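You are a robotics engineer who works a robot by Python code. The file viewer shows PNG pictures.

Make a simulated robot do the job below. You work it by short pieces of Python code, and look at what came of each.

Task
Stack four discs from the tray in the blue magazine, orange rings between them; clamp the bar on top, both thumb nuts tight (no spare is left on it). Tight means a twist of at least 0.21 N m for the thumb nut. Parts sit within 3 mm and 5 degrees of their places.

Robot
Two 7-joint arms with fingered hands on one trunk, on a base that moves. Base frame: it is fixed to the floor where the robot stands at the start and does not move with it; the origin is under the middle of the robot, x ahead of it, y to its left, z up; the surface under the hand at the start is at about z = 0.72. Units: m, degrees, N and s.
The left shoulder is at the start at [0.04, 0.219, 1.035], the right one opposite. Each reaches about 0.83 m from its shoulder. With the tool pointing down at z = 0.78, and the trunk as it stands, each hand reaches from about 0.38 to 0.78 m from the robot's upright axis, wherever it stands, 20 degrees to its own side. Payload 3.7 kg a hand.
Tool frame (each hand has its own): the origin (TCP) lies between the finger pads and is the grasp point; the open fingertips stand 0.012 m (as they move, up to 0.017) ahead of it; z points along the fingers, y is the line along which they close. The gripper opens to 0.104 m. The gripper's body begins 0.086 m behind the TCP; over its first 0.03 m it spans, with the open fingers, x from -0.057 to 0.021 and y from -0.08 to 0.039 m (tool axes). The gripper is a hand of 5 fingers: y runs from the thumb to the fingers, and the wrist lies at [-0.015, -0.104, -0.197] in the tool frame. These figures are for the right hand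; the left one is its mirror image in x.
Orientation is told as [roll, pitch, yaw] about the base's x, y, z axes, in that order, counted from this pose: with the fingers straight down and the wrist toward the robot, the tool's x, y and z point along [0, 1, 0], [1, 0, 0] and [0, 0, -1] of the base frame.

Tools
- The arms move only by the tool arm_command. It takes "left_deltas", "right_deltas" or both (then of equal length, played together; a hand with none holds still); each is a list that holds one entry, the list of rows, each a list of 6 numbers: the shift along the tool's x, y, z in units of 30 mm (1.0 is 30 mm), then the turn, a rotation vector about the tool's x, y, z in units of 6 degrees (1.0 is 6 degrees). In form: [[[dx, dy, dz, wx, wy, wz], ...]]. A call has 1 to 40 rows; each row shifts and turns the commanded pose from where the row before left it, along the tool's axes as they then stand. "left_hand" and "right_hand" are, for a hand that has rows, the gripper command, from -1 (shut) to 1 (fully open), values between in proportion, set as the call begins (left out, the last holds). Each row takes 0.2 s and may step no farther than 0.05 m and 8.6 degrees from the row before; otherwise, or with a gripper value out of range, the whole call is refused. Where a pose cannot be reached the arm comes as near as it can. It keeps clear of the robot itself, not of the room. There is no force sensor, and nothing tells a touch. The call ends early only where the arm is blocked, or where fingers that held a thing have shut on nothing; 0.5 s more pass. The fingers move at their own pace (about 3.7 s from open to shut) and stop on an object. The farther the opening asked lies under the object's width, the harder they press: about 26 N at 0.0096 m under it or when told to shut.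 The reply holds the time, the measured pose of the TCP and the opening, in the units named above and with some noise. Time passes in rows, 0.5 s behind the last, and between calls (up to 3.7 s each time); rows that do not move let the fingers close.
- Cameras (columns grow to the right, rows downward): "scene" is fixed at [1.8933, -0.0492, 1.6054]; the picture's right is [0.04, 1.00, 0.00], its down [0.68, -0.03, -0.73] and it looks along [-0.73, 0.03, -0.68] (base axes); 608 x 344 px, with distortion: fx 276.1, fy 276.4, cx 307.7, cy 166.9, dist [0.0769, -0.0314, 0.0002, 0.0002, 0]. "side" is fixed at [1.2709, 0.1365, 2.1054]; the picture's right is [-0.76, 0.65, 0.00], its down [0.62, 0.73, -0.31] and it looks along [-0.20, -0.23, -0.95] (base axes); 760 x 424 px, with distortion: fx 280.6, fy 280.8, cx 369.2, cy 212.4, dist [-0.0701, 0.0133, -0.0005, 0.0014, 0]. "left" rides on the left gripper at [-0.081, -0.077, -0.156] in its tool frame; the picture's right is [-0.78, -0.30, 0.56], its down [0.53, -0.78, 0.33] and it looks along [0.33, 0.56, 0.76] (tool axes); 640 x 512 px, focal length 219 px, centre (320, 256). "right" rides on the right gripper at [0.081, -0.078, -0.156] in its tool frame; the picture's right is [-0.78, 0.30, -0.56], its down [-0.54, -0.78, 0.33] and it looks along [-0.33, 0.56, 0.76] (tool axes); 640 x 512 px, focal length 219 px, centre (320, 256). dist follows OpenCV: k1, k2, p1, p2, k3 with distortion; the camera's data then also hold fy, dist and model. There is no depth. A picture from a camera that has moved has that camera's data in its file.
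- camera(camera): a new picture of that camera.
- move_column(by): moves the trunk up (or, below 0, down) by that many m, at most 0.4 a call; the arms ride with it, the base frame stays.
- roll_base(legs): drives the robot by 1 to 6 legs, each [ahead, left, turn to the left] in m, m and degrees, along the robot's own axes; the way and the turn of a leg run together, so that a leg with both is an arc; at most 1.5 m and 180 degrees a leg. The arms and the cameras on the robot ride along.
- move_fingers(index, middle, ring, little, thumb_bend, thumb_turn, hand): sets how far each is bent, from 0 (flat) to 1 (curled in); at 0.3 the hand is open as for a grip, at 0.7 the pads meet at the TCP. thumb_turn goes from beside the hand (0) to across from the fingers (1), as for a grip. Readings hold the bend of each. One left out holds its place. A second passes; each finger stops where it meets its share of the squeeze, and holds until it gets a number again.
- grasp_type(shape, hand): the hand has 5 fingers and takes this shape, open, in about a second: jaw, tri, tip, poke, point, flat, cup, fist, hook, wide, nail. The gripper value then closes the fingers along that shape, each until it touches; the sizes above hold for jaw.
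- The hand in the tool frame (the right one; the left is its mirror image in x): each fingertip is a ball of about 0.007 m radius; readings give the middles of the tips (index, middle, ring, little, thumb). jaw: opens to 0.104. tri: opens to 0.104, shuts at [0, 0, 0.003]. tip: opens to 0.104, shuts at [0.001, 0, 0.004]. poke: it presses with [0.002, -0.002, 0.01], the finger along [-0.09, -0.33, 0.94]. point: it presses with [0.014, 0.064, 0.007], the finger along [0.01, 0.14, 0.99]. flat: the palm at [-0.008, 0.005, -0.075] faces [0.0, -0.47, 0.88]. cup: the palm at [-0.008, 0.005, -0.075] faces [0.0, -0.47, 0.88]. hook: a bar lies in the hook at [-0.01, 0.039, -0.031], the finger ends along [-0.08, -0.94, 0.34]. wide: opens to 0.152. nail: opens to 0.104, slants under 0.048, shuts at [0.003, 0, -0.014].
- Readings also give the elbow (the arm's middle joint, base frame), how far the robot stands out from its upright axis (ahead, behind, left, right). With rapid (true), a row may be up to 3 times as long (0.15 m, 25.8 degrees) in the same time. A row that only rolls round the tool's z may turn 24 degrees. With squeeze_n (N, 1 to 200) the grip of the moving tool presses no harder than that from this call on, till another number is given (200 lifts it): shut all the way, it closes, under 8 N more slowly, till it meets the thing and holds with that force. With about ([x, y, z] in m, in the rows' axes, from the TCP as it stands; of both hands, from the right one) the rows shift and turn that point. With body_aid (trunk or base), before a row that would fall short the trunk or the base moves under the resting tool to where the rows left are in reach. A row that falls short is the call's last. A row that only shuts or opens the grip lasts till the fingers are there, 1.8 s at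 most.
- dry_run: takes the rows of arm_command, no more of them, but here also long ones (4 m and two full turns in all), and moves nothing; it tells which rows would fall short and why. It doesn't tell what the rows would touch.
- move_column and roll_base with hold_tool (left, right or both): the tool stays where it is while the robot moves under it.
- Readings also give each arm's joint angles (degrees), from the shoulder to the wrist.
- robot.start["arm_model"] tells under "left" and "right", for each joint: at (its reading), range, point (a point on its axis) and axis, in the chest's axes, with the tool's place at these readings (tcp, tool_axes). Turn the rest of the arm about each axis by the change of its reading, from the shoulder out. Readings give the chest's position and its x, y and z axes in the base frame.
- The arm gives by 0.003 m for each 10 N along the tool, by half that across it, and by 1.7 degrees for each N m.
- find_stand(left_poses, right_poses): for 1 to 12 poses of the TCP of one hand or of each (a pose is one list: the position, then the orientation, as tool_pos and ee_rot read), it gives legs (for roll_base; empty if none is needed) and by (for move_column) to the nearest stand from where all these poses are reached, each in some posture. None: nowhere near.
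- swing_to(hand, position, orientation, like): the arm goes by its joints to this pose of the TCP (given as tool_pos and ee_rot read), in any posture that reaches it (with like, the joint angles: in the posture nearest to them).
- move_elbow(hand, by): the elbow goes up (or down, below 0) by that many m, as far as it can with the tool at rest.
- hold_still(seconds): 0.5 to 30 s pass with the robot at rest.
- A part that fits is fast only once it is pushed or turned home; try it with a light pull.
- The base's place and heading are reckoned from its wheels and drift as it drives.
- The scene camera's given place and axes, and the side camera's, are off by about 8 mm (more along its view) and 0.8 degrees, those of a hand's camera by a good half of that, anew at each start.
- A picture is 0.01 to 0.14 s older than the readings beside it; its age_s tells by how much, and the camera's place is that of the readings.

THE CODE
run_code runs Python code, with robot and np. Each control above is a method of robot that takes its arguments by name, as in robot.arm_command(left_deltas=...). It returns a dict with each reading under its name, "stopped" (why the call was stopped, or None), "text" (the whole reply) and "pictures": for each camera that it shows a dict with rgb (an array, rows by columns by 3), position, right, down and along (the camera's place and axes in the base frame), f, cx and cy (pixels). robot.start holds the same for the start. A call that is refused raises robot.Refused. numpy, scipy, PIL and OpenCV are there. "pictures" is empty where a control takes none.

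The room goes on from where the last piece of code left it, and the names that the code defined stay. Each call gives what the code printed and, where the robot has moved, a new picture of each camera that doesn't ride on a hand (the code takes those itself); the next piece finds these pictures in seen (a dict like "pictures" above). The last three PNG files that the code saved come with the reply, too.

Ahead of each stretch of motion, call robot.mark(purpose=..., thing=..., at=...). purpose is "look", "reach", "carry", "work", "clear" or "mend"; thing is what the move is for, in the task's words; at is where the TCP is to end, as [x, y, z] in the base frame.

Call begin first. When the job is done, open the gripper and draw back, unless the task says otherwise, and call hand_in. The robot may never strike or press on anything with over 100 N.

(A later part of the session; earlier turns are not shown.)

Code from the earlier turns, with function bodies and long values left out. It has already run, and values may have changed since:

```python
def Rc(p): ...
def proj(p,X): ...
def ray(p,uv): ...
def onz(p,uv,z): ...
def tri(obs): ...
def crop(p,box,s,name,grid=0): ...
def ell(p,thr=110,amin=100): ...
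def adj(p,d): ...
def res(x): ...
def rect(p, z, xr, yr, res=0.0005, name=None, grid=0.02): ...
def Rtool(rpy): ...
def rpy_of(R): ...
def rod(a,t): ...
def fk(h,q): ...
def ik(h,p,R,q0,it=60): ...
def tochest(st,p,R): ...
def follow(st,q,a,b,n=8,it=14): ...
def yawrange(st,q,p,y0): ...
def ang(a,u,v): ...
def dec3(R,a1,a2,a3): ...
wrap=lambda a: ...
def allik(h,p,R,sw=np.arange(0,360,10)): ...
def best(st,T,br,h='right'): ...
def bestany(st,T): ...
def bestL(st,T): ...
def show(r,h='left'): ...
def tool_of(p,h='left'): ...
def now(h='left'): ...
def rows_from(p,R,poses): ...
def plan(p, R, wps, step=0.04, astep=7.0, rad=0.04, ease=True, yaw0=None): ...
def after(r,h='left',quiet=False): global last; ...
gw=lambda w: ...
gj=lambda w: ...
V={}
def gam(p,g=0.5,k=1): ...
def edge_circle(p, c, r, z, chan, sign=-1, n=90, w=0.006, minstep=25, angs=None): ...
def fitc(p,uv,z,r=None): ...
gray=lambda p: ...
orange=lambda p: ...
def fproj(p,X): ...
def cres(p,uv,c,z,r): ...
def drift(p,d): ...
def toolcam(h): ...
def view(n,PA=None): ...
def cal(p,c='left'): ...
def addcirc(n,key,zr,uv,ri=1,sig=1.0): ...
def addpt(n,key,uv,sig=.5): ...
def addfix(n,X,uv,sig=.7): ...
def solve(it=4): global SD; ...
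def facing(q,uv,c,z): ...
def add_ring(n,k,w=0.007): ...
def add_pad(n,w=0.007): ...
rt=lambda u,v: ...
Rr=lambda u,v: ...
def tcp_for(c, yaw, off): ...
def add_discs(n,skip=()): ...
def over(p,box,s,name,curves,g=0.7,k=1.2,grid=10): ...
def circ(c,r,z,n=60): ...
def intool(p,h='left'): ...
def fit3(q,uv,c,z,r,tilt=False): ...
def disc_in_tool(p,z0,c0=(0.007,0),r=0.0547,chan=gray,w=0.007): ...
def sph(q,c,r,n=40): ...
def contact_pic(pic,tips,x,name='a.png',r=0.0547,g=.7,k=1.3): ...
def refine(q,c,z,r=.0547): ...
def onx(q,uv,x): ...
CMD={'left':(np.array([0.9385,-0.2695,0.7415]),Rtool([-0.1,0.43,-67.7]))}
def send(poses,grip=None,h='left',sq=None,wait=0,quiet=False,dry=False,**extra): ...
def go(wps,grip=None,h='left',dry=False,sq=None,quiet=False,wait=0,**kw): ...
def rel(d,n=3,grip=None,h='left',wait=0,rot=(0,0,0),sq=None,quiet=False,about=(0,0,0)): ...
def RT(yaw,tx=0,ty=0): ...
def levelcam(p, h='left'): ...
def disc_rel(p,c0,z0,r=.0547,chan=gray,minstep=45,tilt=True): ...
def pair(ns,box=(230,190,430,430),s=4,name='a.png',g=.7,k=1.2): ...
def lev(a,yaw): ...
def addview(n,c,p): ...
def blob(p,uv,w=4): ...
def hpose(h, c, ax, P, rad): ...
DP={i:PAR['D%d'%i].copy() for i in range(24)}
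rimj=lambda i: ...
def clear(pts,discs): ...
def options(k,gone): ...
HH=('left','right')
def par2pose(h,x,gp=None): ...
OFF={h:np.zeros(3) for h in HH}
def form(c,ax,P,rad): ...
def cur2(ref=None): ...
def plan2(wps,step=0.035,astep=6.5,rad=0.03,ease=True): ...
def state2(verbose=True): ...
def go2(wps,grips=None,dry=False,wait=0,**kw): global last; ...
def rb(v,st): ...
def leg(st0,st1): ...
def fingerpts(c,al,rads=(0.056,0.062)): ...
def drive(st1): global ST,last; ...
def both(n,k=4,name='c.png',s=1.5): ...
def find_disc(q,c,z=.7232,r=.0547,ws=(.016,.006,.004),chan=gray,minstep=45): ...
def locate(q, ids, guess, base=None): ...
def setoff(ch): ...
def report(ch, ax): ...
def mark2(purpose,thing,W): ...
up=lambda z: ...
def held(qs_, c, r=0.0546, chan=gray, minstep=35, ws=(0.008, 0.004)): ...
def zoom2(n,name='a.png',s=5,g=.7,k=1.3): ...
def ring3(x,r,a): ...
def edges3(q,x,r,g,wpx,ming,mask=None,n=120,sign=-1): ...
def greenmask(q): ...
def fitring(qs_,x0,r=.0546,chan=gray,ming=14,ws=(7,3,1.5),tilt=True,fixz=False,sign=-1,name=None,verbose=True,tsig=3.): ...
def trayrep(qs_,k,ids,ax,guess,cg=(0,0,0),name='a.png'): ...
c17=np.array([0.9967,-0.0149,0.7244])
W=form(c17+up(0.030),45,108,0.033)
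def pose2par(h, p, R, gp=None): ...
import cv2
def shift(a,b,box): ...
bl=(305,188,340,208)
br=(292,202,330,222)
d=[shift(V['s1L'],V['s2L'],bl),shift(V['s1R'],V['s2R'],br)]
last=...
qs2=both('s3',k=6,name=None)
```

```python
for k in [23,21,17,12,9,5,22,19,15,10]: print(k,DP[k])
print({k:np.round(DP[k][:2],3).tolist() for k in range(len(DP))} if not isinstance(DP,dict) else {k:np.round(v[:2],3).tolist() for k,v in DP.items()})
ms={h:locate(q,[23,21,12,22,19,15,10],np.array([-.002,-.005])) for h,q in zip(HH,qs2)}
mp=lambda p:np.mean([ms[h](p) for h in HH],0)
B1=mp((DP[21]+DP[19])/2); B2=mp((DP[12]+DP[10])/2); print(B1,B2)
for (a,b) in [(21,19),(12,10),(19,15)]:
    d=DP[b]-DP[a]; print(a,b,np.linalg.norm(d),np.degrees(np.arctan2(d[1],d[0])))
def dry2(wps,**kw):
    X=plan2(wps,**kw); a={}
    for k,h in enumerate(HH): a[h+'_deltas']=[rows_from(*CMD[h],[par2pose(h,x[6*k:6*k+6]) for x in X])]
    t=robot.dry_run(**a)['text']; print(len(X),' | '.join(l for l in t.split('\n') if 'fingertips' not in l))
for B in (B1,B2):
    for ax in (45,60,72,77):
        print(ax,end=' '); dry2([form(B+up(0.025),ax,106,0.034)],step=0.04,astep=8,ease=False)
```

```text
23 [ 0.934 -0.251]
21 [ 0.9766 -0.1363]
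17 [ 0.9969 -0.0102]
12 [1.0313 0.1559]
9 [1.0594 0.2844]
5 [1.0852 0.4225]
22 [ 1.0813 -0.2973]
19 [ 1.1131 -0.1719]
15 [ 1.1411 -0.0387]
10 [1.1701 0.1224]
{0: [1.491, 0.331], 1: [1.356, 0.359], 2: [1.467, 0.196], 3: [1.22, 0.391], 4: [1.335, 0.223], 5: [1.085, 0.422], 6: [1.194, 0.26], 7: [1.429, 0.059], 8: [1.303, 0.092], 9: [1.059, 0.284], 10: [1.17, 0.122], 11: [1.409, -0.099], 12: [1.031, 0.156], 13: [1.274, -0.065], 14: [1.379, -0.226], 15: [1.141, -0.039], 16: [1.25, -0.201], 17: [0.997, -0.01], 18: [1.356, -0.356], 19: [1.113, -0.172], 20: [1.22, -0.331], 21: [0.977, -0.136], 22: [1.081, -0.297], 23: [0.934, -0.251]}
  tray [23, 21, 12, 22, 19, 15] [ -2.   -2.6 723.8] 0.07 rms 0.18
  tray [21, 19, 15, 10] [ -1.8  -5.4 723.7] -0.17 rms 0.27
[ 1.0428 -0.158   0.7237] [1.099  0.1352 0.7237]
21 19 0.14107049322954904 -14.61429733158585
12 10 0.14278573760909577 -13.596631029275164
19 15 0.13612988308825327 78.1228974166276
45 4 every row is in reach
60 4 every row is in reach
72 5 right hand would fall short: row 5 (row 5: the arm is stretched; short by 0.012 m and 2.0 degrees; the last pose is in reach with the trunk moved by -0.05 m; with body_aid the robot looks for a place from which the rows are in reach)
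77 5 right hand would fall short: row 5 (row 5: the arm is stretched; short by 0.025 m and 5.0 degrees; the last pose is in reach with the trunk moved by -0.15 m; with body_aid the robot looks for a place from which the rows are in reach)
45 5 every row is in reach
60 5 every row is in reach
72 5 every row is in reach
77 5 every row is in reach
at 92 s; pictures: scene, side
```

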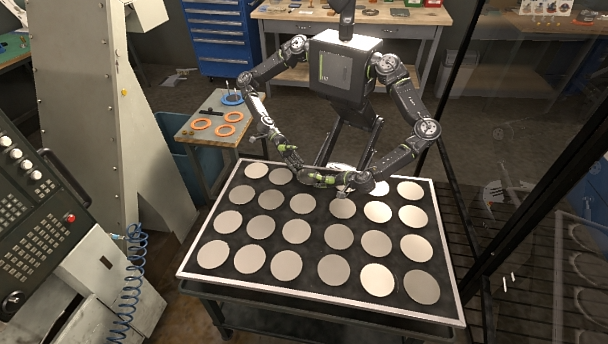

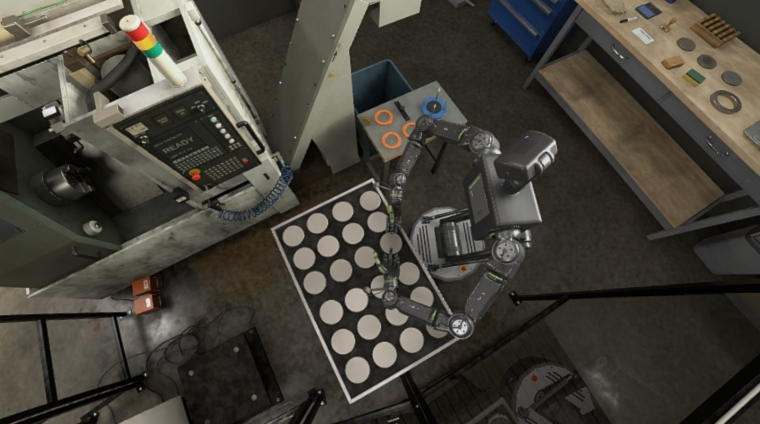

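```python
def run2(X,dry=False,wait=0,grips=None,**extra):
    global last
    a={}; end={}
    for k,h in enumerate(HH):
        ps=[par2pose(h,x[6*k:6*k+6]) for x in X]; a[h+'_deltas']=[rows_from(*CMD[h],ps)+[[0.]*6]*wait]; end[h]=ps[-1]
    if dry:
        r_=np.array([a[h+'_deltas'][0] for h in HH]); t=robot.dry_run(**a)['text']
        print(len(X),'max step',round(np.linalg.norm(r_[:,:,:3],axis=2).max()*30,1),round(np.linalg.norm(r_[:,:,3:],axis=2).max()*6,1),' | '.join(l for l in t.split('\n') if 'fingertips' not in l)); return 'every row is in reach' in t
    for h,g in (grips or {}).items(): a[h+'_hand']=float(g)
    last=r=robot.arm_command(**a,**extra); CMD.update(end); print('t',r['time'],'rows',len(X),'stop',r['stopped'],{k:r[k] for k in r if k not in robot.start and 'allow' not in k}); o=state2()
    if r['stopped']: print(r['text']); raise RuntimeError(r['stopped'])
    return o
def F2(xy,z,ax,P,rad): return form(np.r_[xy[:2],z],ax,P,rad)
a0=c17[:2]; b0=B1[:2]-np.array([0.002,0.001]); li=lambda t:a0+(b0-a0)*t
X=[F2(li(.2),.758,48,108,.033),F2(li(.49),.760,53,108,.033),F2(li(.78),.759,58,108,.033),F2(li(1),.750,62,107,.033),
   F2(b0,.738,63,106,.037),F2(b0,.732,64,105,.049),F2(B1,.731,65,102,.063)]
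X+=[F2(B1,.733,65+10*t,102-40*t,.070) for t in (.19,.38,.57,.76,.92,1)]
if run2(X,dry=True):
    mark2('carry','disc',X[-1]); run2(X)
    qs2=both('s4',k=4); zoom2('s4')
```

```text
13 max step 46.7 7.8 every row is in reach
t 95.4 rows 13 stop None {}
  left err mm [-2.4 -2.   1.1] deg [ 0.18 -0.19 -0.18] mid [ 1.0513 -0.1178  0.7525] ring [ 1.0284 -0.0916  0.7377] q [96, 22, -125, 85, -72, 34, -16] el z 1.1405
  right err mm [ 0.8 -2.6  0.7] deg [-0.2   0.07  0.07] mid [ 1.0344 -0.1982  0.7515] ring [ 1.0081 -0.2107  0.7366] q [76, 17, -88, 50, -74, 75, -82] el z 1.045
at 95 s; pictures: scene, side, c.png, a.png
```

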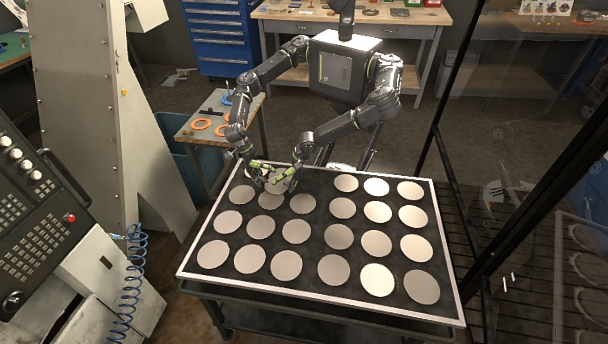

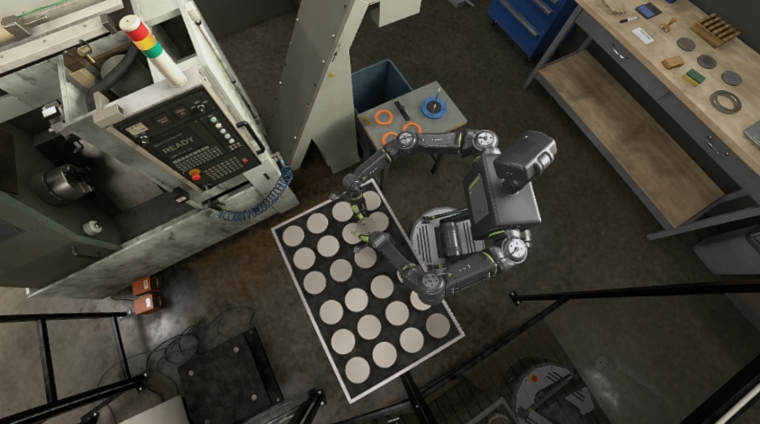

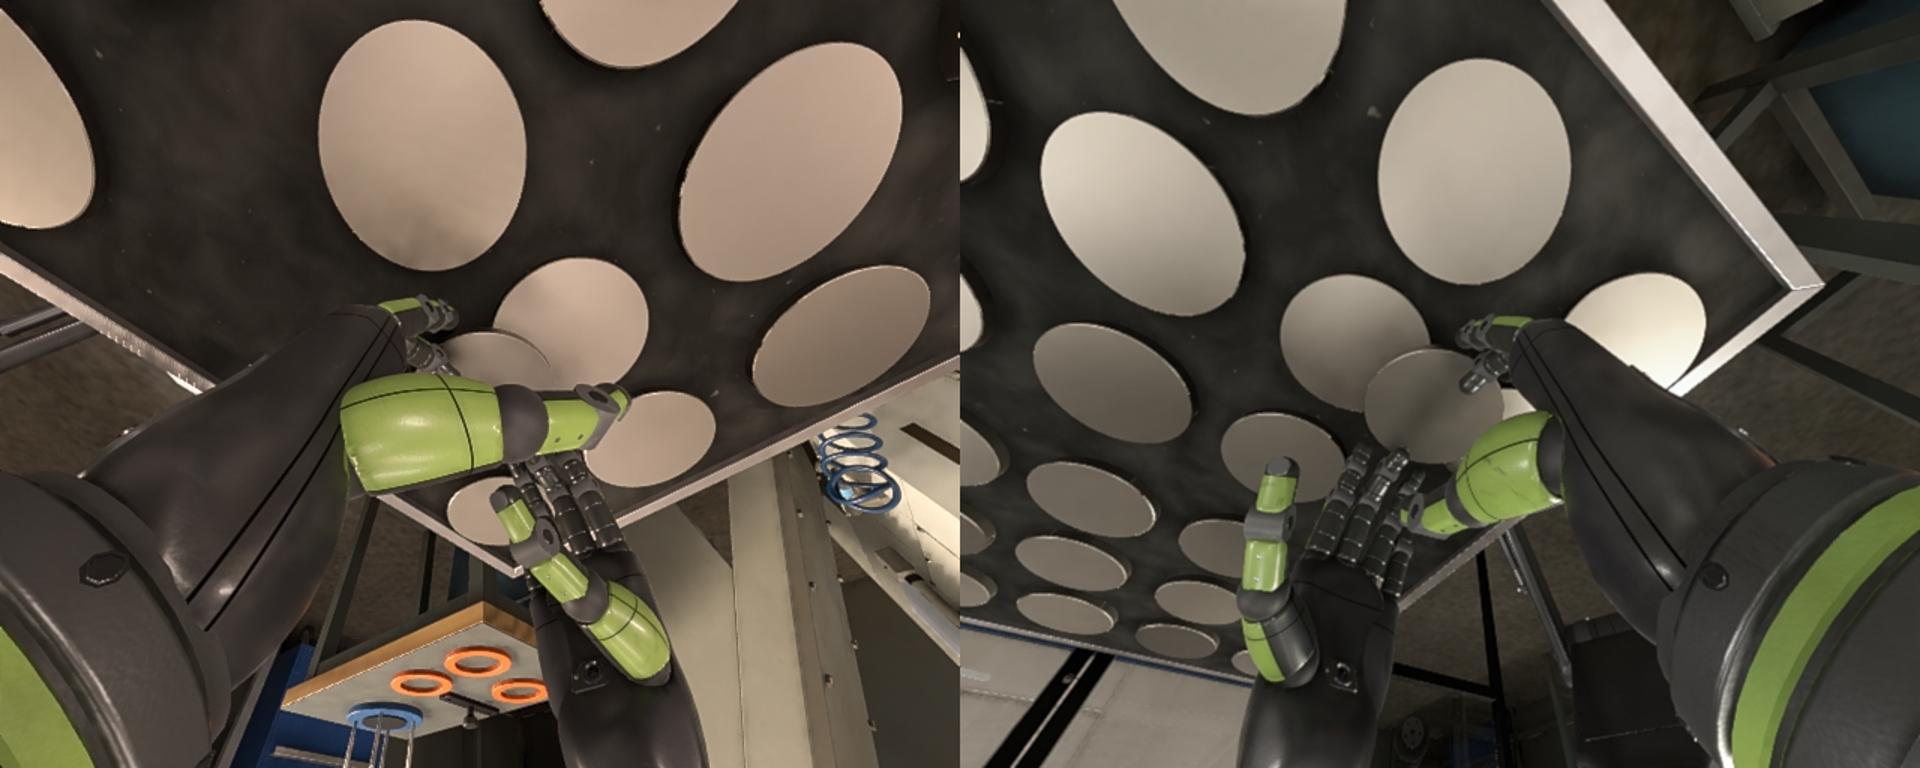

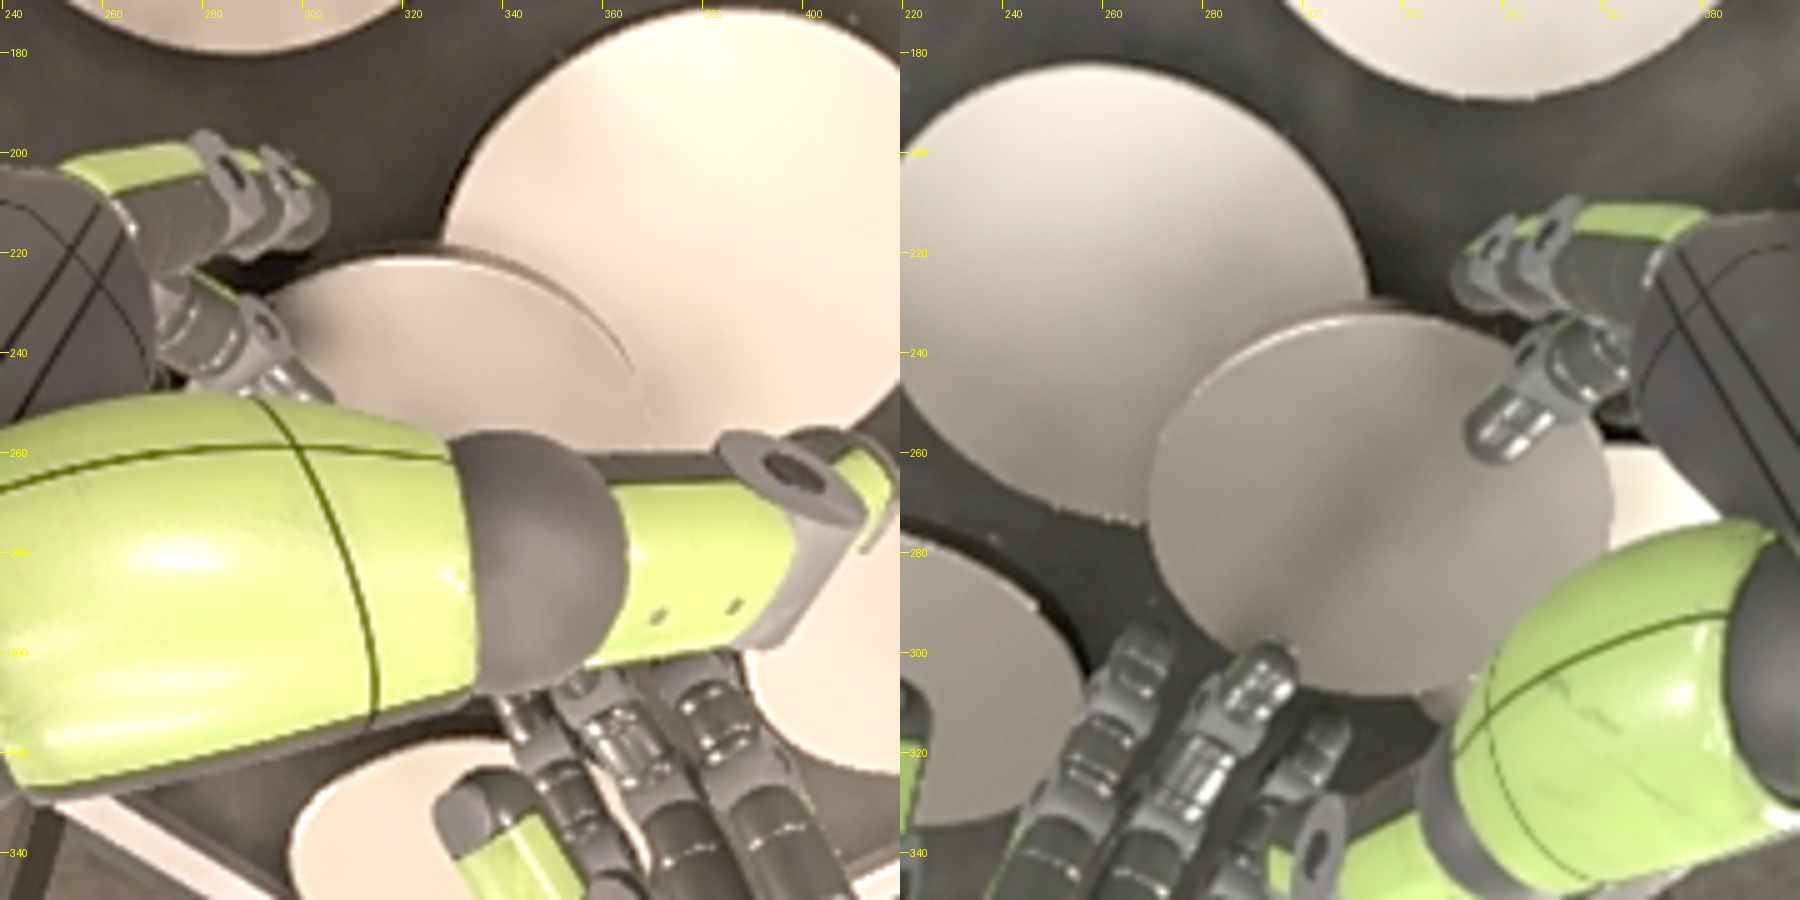

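```python
def trayrep2(qs_,p0,z,ids,ax,guess,name='b.png',**kw):
    ms={h:locate(q,ids,guess) for h,q in zip(HH,qs_)}; ch={h:ms[h](np.array(p0[:2])) for h in HH}
    mean=np.mean([ch[h] for h in HH],0); q2=[]
    for h,q in zip(HH,qs_): q=dict(q); q['position']=q['position']-(ch[h]-mean); q2.append(q)
    x=fitring(q2,mean+up(z),name=name,**kw); print('   from guess',((x[:3]-mean)*1e3).round(1),'hand offsets',{h:((ch[h]-mean)*1e3).round(1) for h in HH})
    c={h:x[:3]+ch[h]-mean for h in HH}; report(c,ax); return x,c
x,ch=trayrep2(qs2,(DP[21]+DP[19])/2,0.0095,[23,22,19,15,16,20,13],75,np.array([-.002,-.005]),tilt=False)
print(last['left_fingertips'],last['right_fingertips'],last['left_bend'],last['right_bend'])
```

```text
tray [23, 22, 19, 15, 16, 20] [ -3.7  -4.6 724.2] 0.14 rms 0.42
  tray [23, 22, 19, 15, 16, 20, 13] [ -0.   -5.9 724.8] -0.08 rms 0.42
   ring fit [ 1.0402 -0.1547  0.7339] tilt [0. 0.] inliers [31, 60]
   from guess [-2.7  4.6  9.4] hand offsets {'left': array([-1.9,  0.5, -0.3]), 'right': array([ 1.9, -0.5,  0.3])}
  left index [65.6 23.1  1.7] r 69.5 ring [ 57.9 -25.7   4.1] r 63.4 mid [39.  3. 19.] thumb [21. 78. 93.] rigid [67.7  3.7  0.4]
  right index [63.5 22.2  3.4] r 67.3 ring [ 62.4 -18.5   2.3] r 65.1 mid [44.  4. 17.] thumb [ 0. 12. 96.] rigid [72.5  4.  -0.9]
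[[-0.009, 0.0831, -0.0122], [0.0111, 0.0553, 0.0036], [0.0399, 0.0775, -0.0067], [0.0506, 0.0695, -0.0295], [-0.0637, -0.019, -0.0153]] [[0.0076, 0.0772, -0.0073], [-0.011, 0.0556, 0.0038], [-0.0331, 0.0777, -0.0058], [-0.0499, 0.0711, -0.0301], [-0.0023, -0.034, 0.0051]] [0.12, 0.33, 0.16, 0.09, 0.39, 0.36] [0.17, 0.33, 0.17, 0.1, 0.32, 1.0]
at 95 s; pictures: b.png
```

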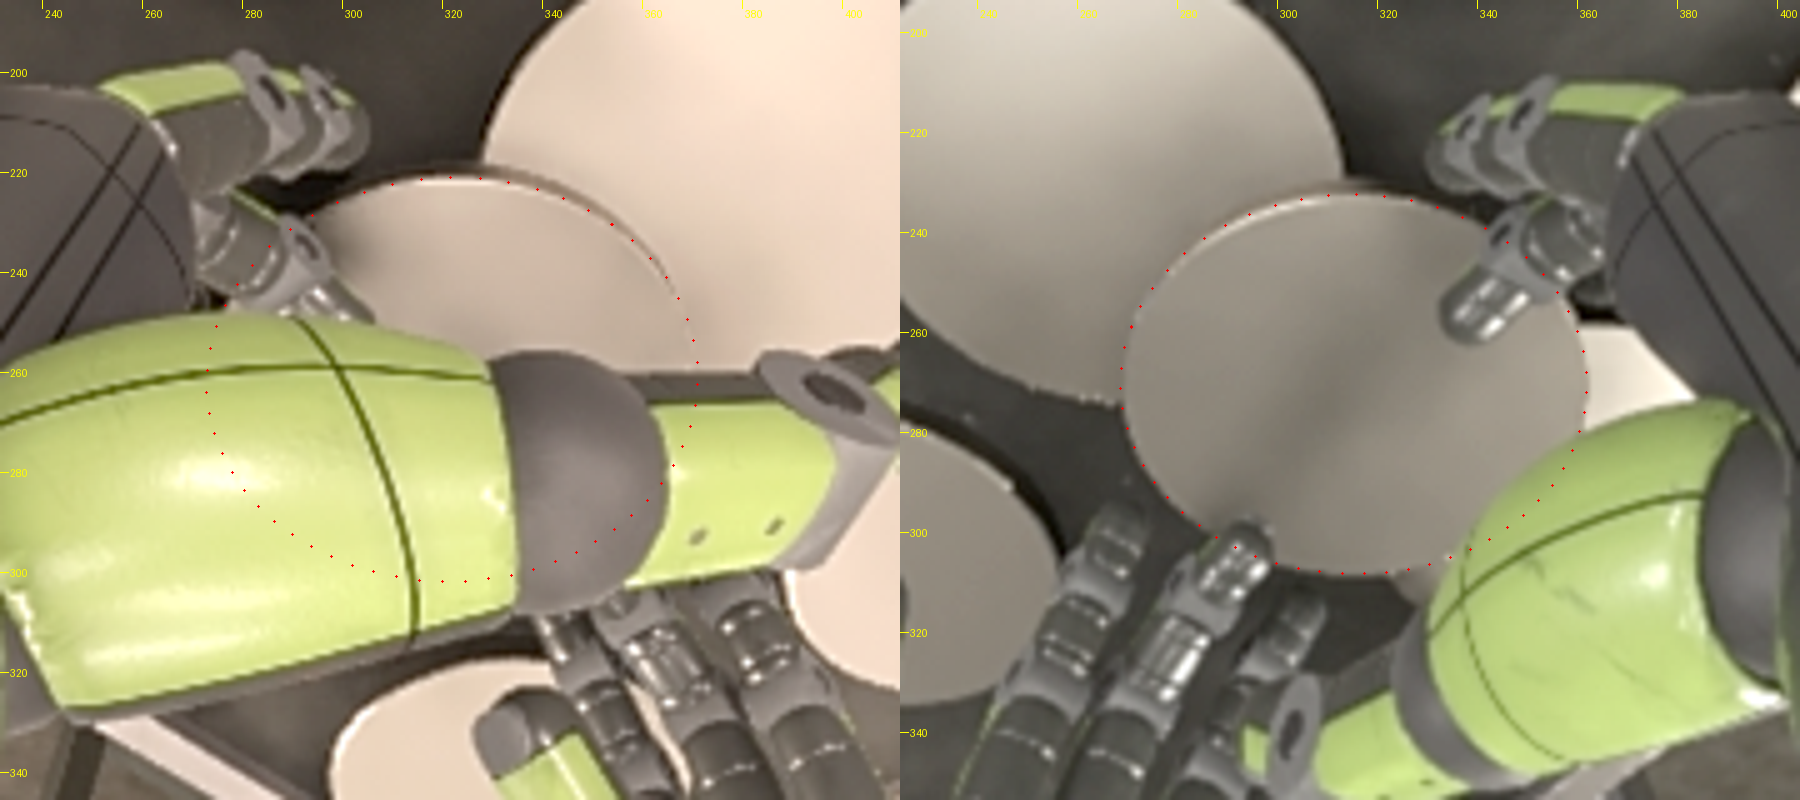

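```python
robot.mark(purpose='reach',thing='disc',at=[float(v) for v in CMD['left'][0]])
last=robot.move_fingers(index=0.1,ring=0.1,thumb_turn=0.72,hand='left')
print(last['time'],last['left_fingertips'],last['right_fingertips'],last['left_bend'],last['right_bend'])
qs2=both('s5',k=4)
x,ch=trayrep2(qs2,(DP[21]+DP[19])/2+[-.003,.004],0.0095,[23,22,19,15,16,20,13],75,np.array([-.002,-.005]),tilt=False); o=state2()
```

```text
96.7 [[-0.0099, 0.0861, -0.0127], [0.0111, 0.0553, 0.0036], [0.0311, 0.0861, -0.0134], [0.0496, 0.0716, -0.0296], [-0.0604, -0.0202, -0.0117]] [[0.0076, 0.0772, -0.0073], [-0.011, 0.0556, 0.0038], [-0.0331, 0.0777, -0.0058], [-0.0499, 0.0711, -0.0301], [-0.0022, -0.0319, 0.0047]] [0.09, 0.33, 0.1, 0.09, 0.38, 0.39] [0.17, 0.33, 0.17, 0.1, 0.33, 1.0]
  tray [23, 22, 19, 15, 16, 20] [ -2.6  -5.  724.2] 0.21 rms 0.38
  tray [23, 22, 19, 15, 16, 20, 13] [ -1.1  -4.4 724.4] -0.04 rms 0.39
   ring fit [ 1.0402 -0.1544  0.7339] tilt [0. 0.] inliers [33, 57]
   from guess [0.4 0.5 9.6] hand offsets {'left': array([-0.9, -0.5, -0.1]), 'right': array([0.9, 0.5, 0.1])}
  left index [66.8 23.7 -1.1] r 70.9 ring [ 67.2 -17.3  -0.7] r 69.4 mid [38.  3. 19.] thumb [16. 75. 92.] rigid [67.   3.4  0. ]
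  right index [63.3 22.1  3.2] r 67.1 ring [ 62.2 -18.6   2.1] r 64.9 mid [43.  4. 17.] thumb [ 1. 13. 94.] rigid [72.3  3.9 -1.2]
  left err mm [-1.7 -3.3  0.9] deg [ 0.18 -0.16 -0.19] mid [ 1.0519 -0.119   0.7524] ring [ 1.04   -0.0855  0.7331] q [96, 22, -125, 85, -72, 34, -16] el z 1.1409
  right err mm [-0.3 -1.2  0.4] deg [-0.04 -0.02  0.13] mid [ 1.0333 -0.1967  0.7511] ring [ 1.0071 -0.2091  0.7361] q [76, 17, -88, 50, -74, 75, -82] el z 1.045
at 97 s; pictures: scene, side, c.png, b.png
```

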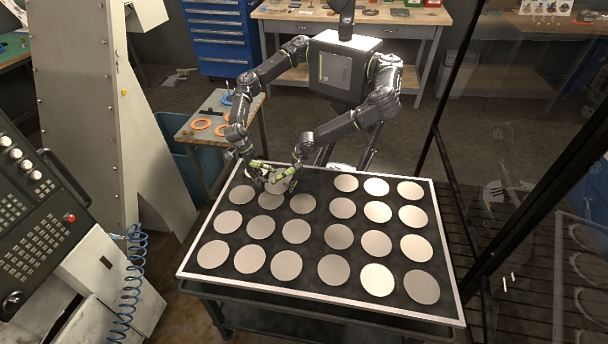

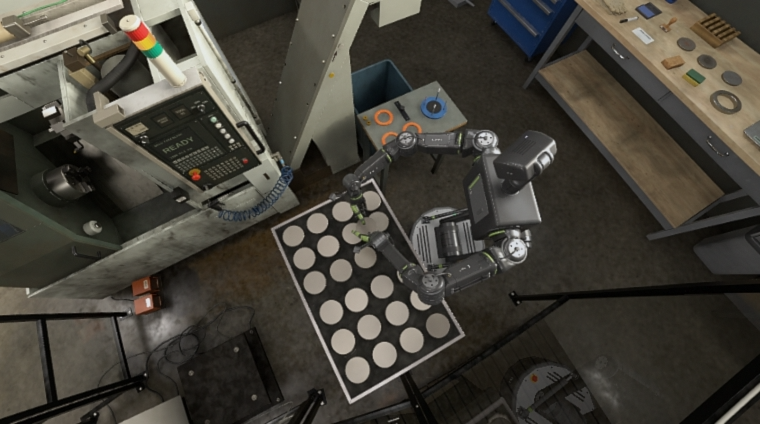

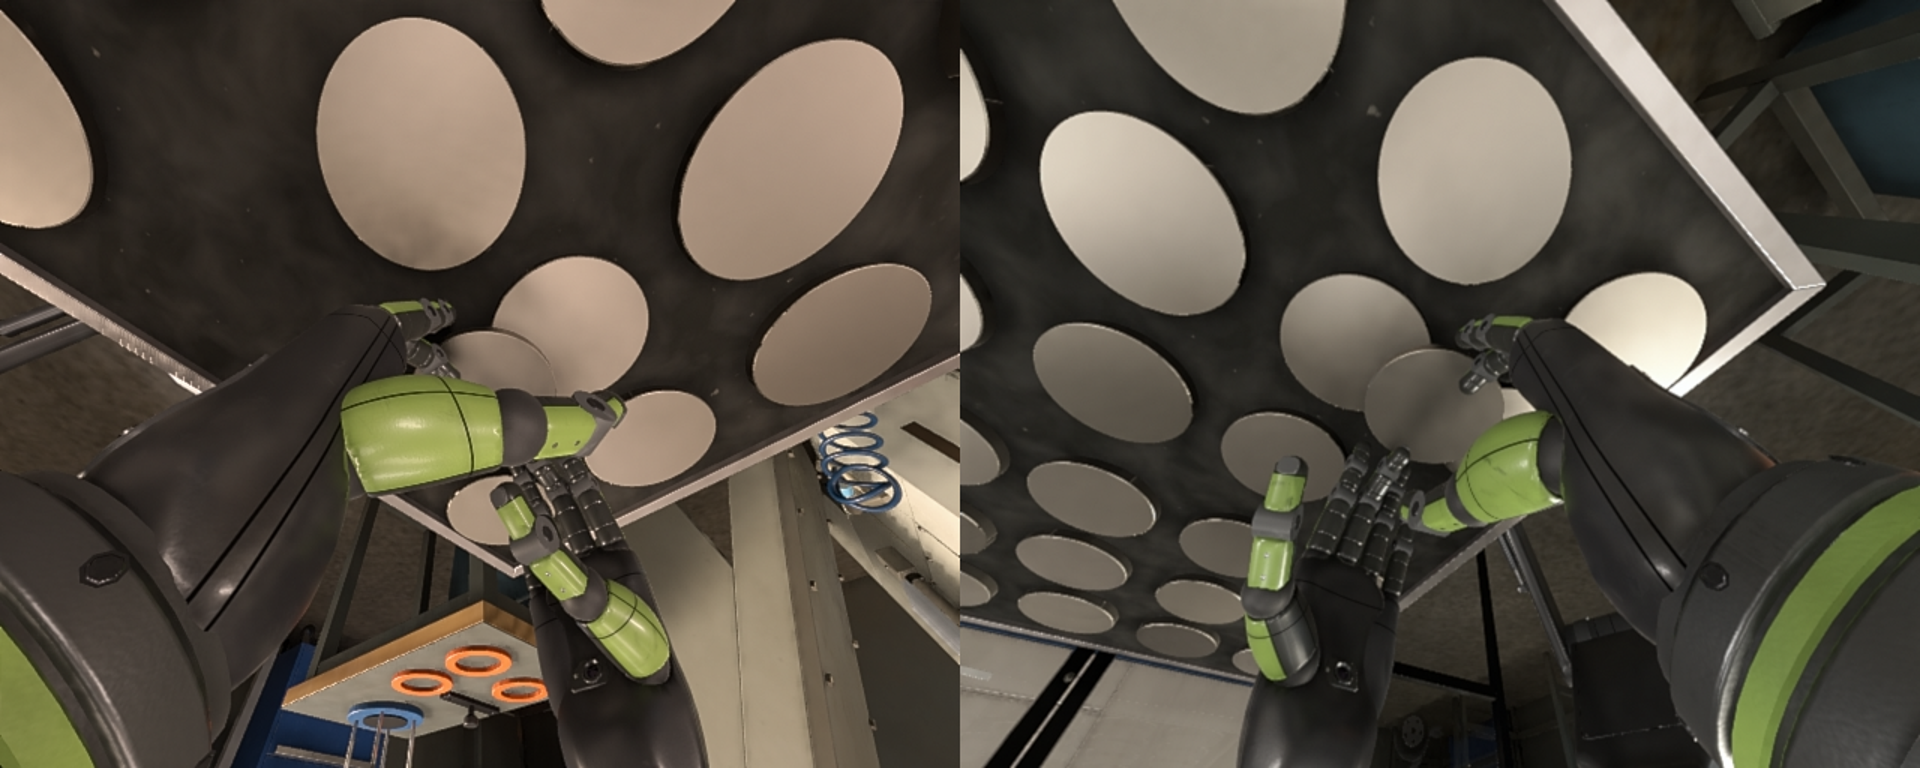

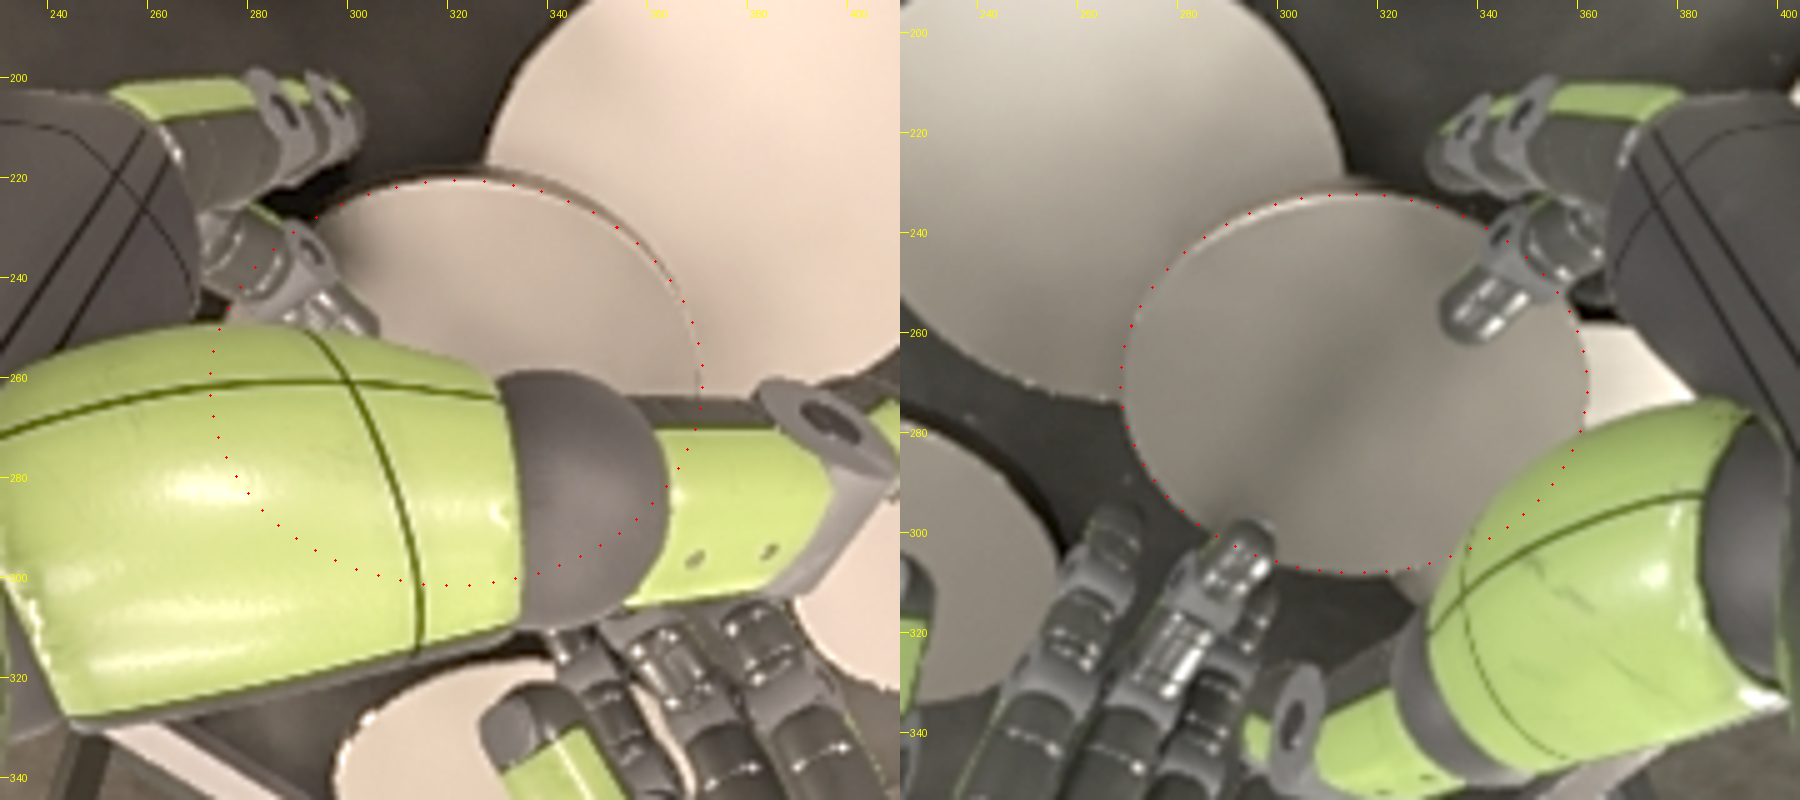

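```python
last=robot.move_fingers(index=0.1,ring=0.1,hand='right')
print(last['right_fingertips'],last['left_fingertips'][4])
def setoff2(ch,n=1):
    return setoff(ch)
# mean of the two measurements: rigid points against the disc (outward, forward, up)
u=np.array([np.cos(np.radians(75)),np.sin(np.radians(75)),0]); f=np.array([u[1],-u[0],0])
c=x[:3].copy(); cu=cur2()
OFF['left']=cu[:3]-(c+0.06735*u+0.0035*f+up(0.0002)); OFF['right']=cu[6:9]-(c-0.0724*u+0.004*f+up(-0.001)); print(OFF)
zt=c[2]
X=[F2(c,zt-.005,75,66,.067),F2(c,zt-.0105,75,69,.063),F2(c,zt-.0115,75,70,.056),F2(c,zt-.010,75,70,.047),F2(c,zt-.008,75,72,.039),
   F2(c,zt-.005,74,79,.039),F2(c,zt-.001,72,86,.039),F2(c,zt+.006,69,92,.040),F2(c,zt+.016,64,97,.041),F2(c,zt+.026,60,100,.041)]
if run2(X,dry=True):
    mark2('reach','disc',X[4]); run2(X,wait=2)
    qs2=both('s6',k=4); zoom2('s6')
    x,ch=trayrep2(qs2,(DP[21]+DP[19])/2+[-.003,.004],0.045,[23,22,19,15,16,20,13],60,np.array([-.002,-.005]),ws=(10,4,1.5))
    print(last['left_fingertips'],last['right_fingertips'],last['left_bend'],last['right_bend'])
```

```text
[[0.0102, 0.0867, -0.0129], [-0.011, 0.0556, 0.0038], [-0.0311, 0.0864, -0.013], [-0.0499, 0.0711, -0.0301], [-0.0033, -0.0381, 0.0052]] [-0.0505, -0.0212, -0.0065]
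{'left': array([ 0.0011,  0.0027, -0.0011]), 'right': array([ 0.0013,  0.0018, -0.0005])}
10 max step 14.5 7.3 every row is in reach
t 101.6 rows 10 stop None {}
  left err mm [-1.8 -1.4 -3.2] deg [-0.87  0.29 -0.38] mid [ 1.054  -0.1271  0.7862] ring [ 1.039  -0.1047  0.7557] q [62, 37, -81, 73, -44, 46, -84] el z 0.994
  right err mm [-2.6 -3.6 -1.5] deg [-0.75  0.14 -0.13] mid [ 1.0252 -0.1842  0.7961] ring [ 0.9997 -0.1827  0.7554] q [60, 31, -70, 56, -49, 69, -93] el z 0.9812
  tray [22, 19, 15, 16, 20] [ -3.3  -3.5 723.5] 0.14 rms 0.36
  tray [23, 22, 19, 16, 20, 13] [ -1.1  -5.7 724.8] 0.08 rms 0.3
   ring fit [ 1.0435 -0.1498  0.7691] tilt [2.4 6.7] inliers [41, 23]
   from guess [ 4.1  5.1 44.9] hand offsets {'left': array([-1.1,  1. , -0.6]), 'right': array([ 1.1, -1. ,  0.6])}
  left index [ 43.9  18.9 -24. ] r 47.8 ring [ 36.5 -25.  -12.8] r 44.2 mid [25. -1. 18.] thumb [ 44.  49. 112.] rigid [ 37.2  -0.9 -12.7]
  right index [ 51.8  17.9 -15.6] r 54.8 ring [ 50.1 -23.  -14.3] r 55.1 mid [39. -0. 26.] thumb [ 51.   5. 113.] rigid [ 49.6  -2.1 -11.8]
[[-0.0094, 0.0952, -0.022], [0.0104, 0.0572, 0.0038], [0.0345, 0.0856, -0.0127], [0.0495, 0.0713, -0.0304], [-0.0385, -0.0397, -0.0005]] [[0.0094, 0.0888, -0.0159], [-0.0087, 0.0494, 0.0038], [-0.0315, 0.0877, -0.0141], [-0.0499, 0.0711, -0.0301], [-0.0033, -0.0381, 0.0052]] [0.01, 0.31, 0.1, 0.1, 0.33, 0.79] [0.06, 0.37, 0.09, 0.1, 0.33, 1.0]
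at 102 s; pictures: scene, side, c.png, a.png, b.png
```

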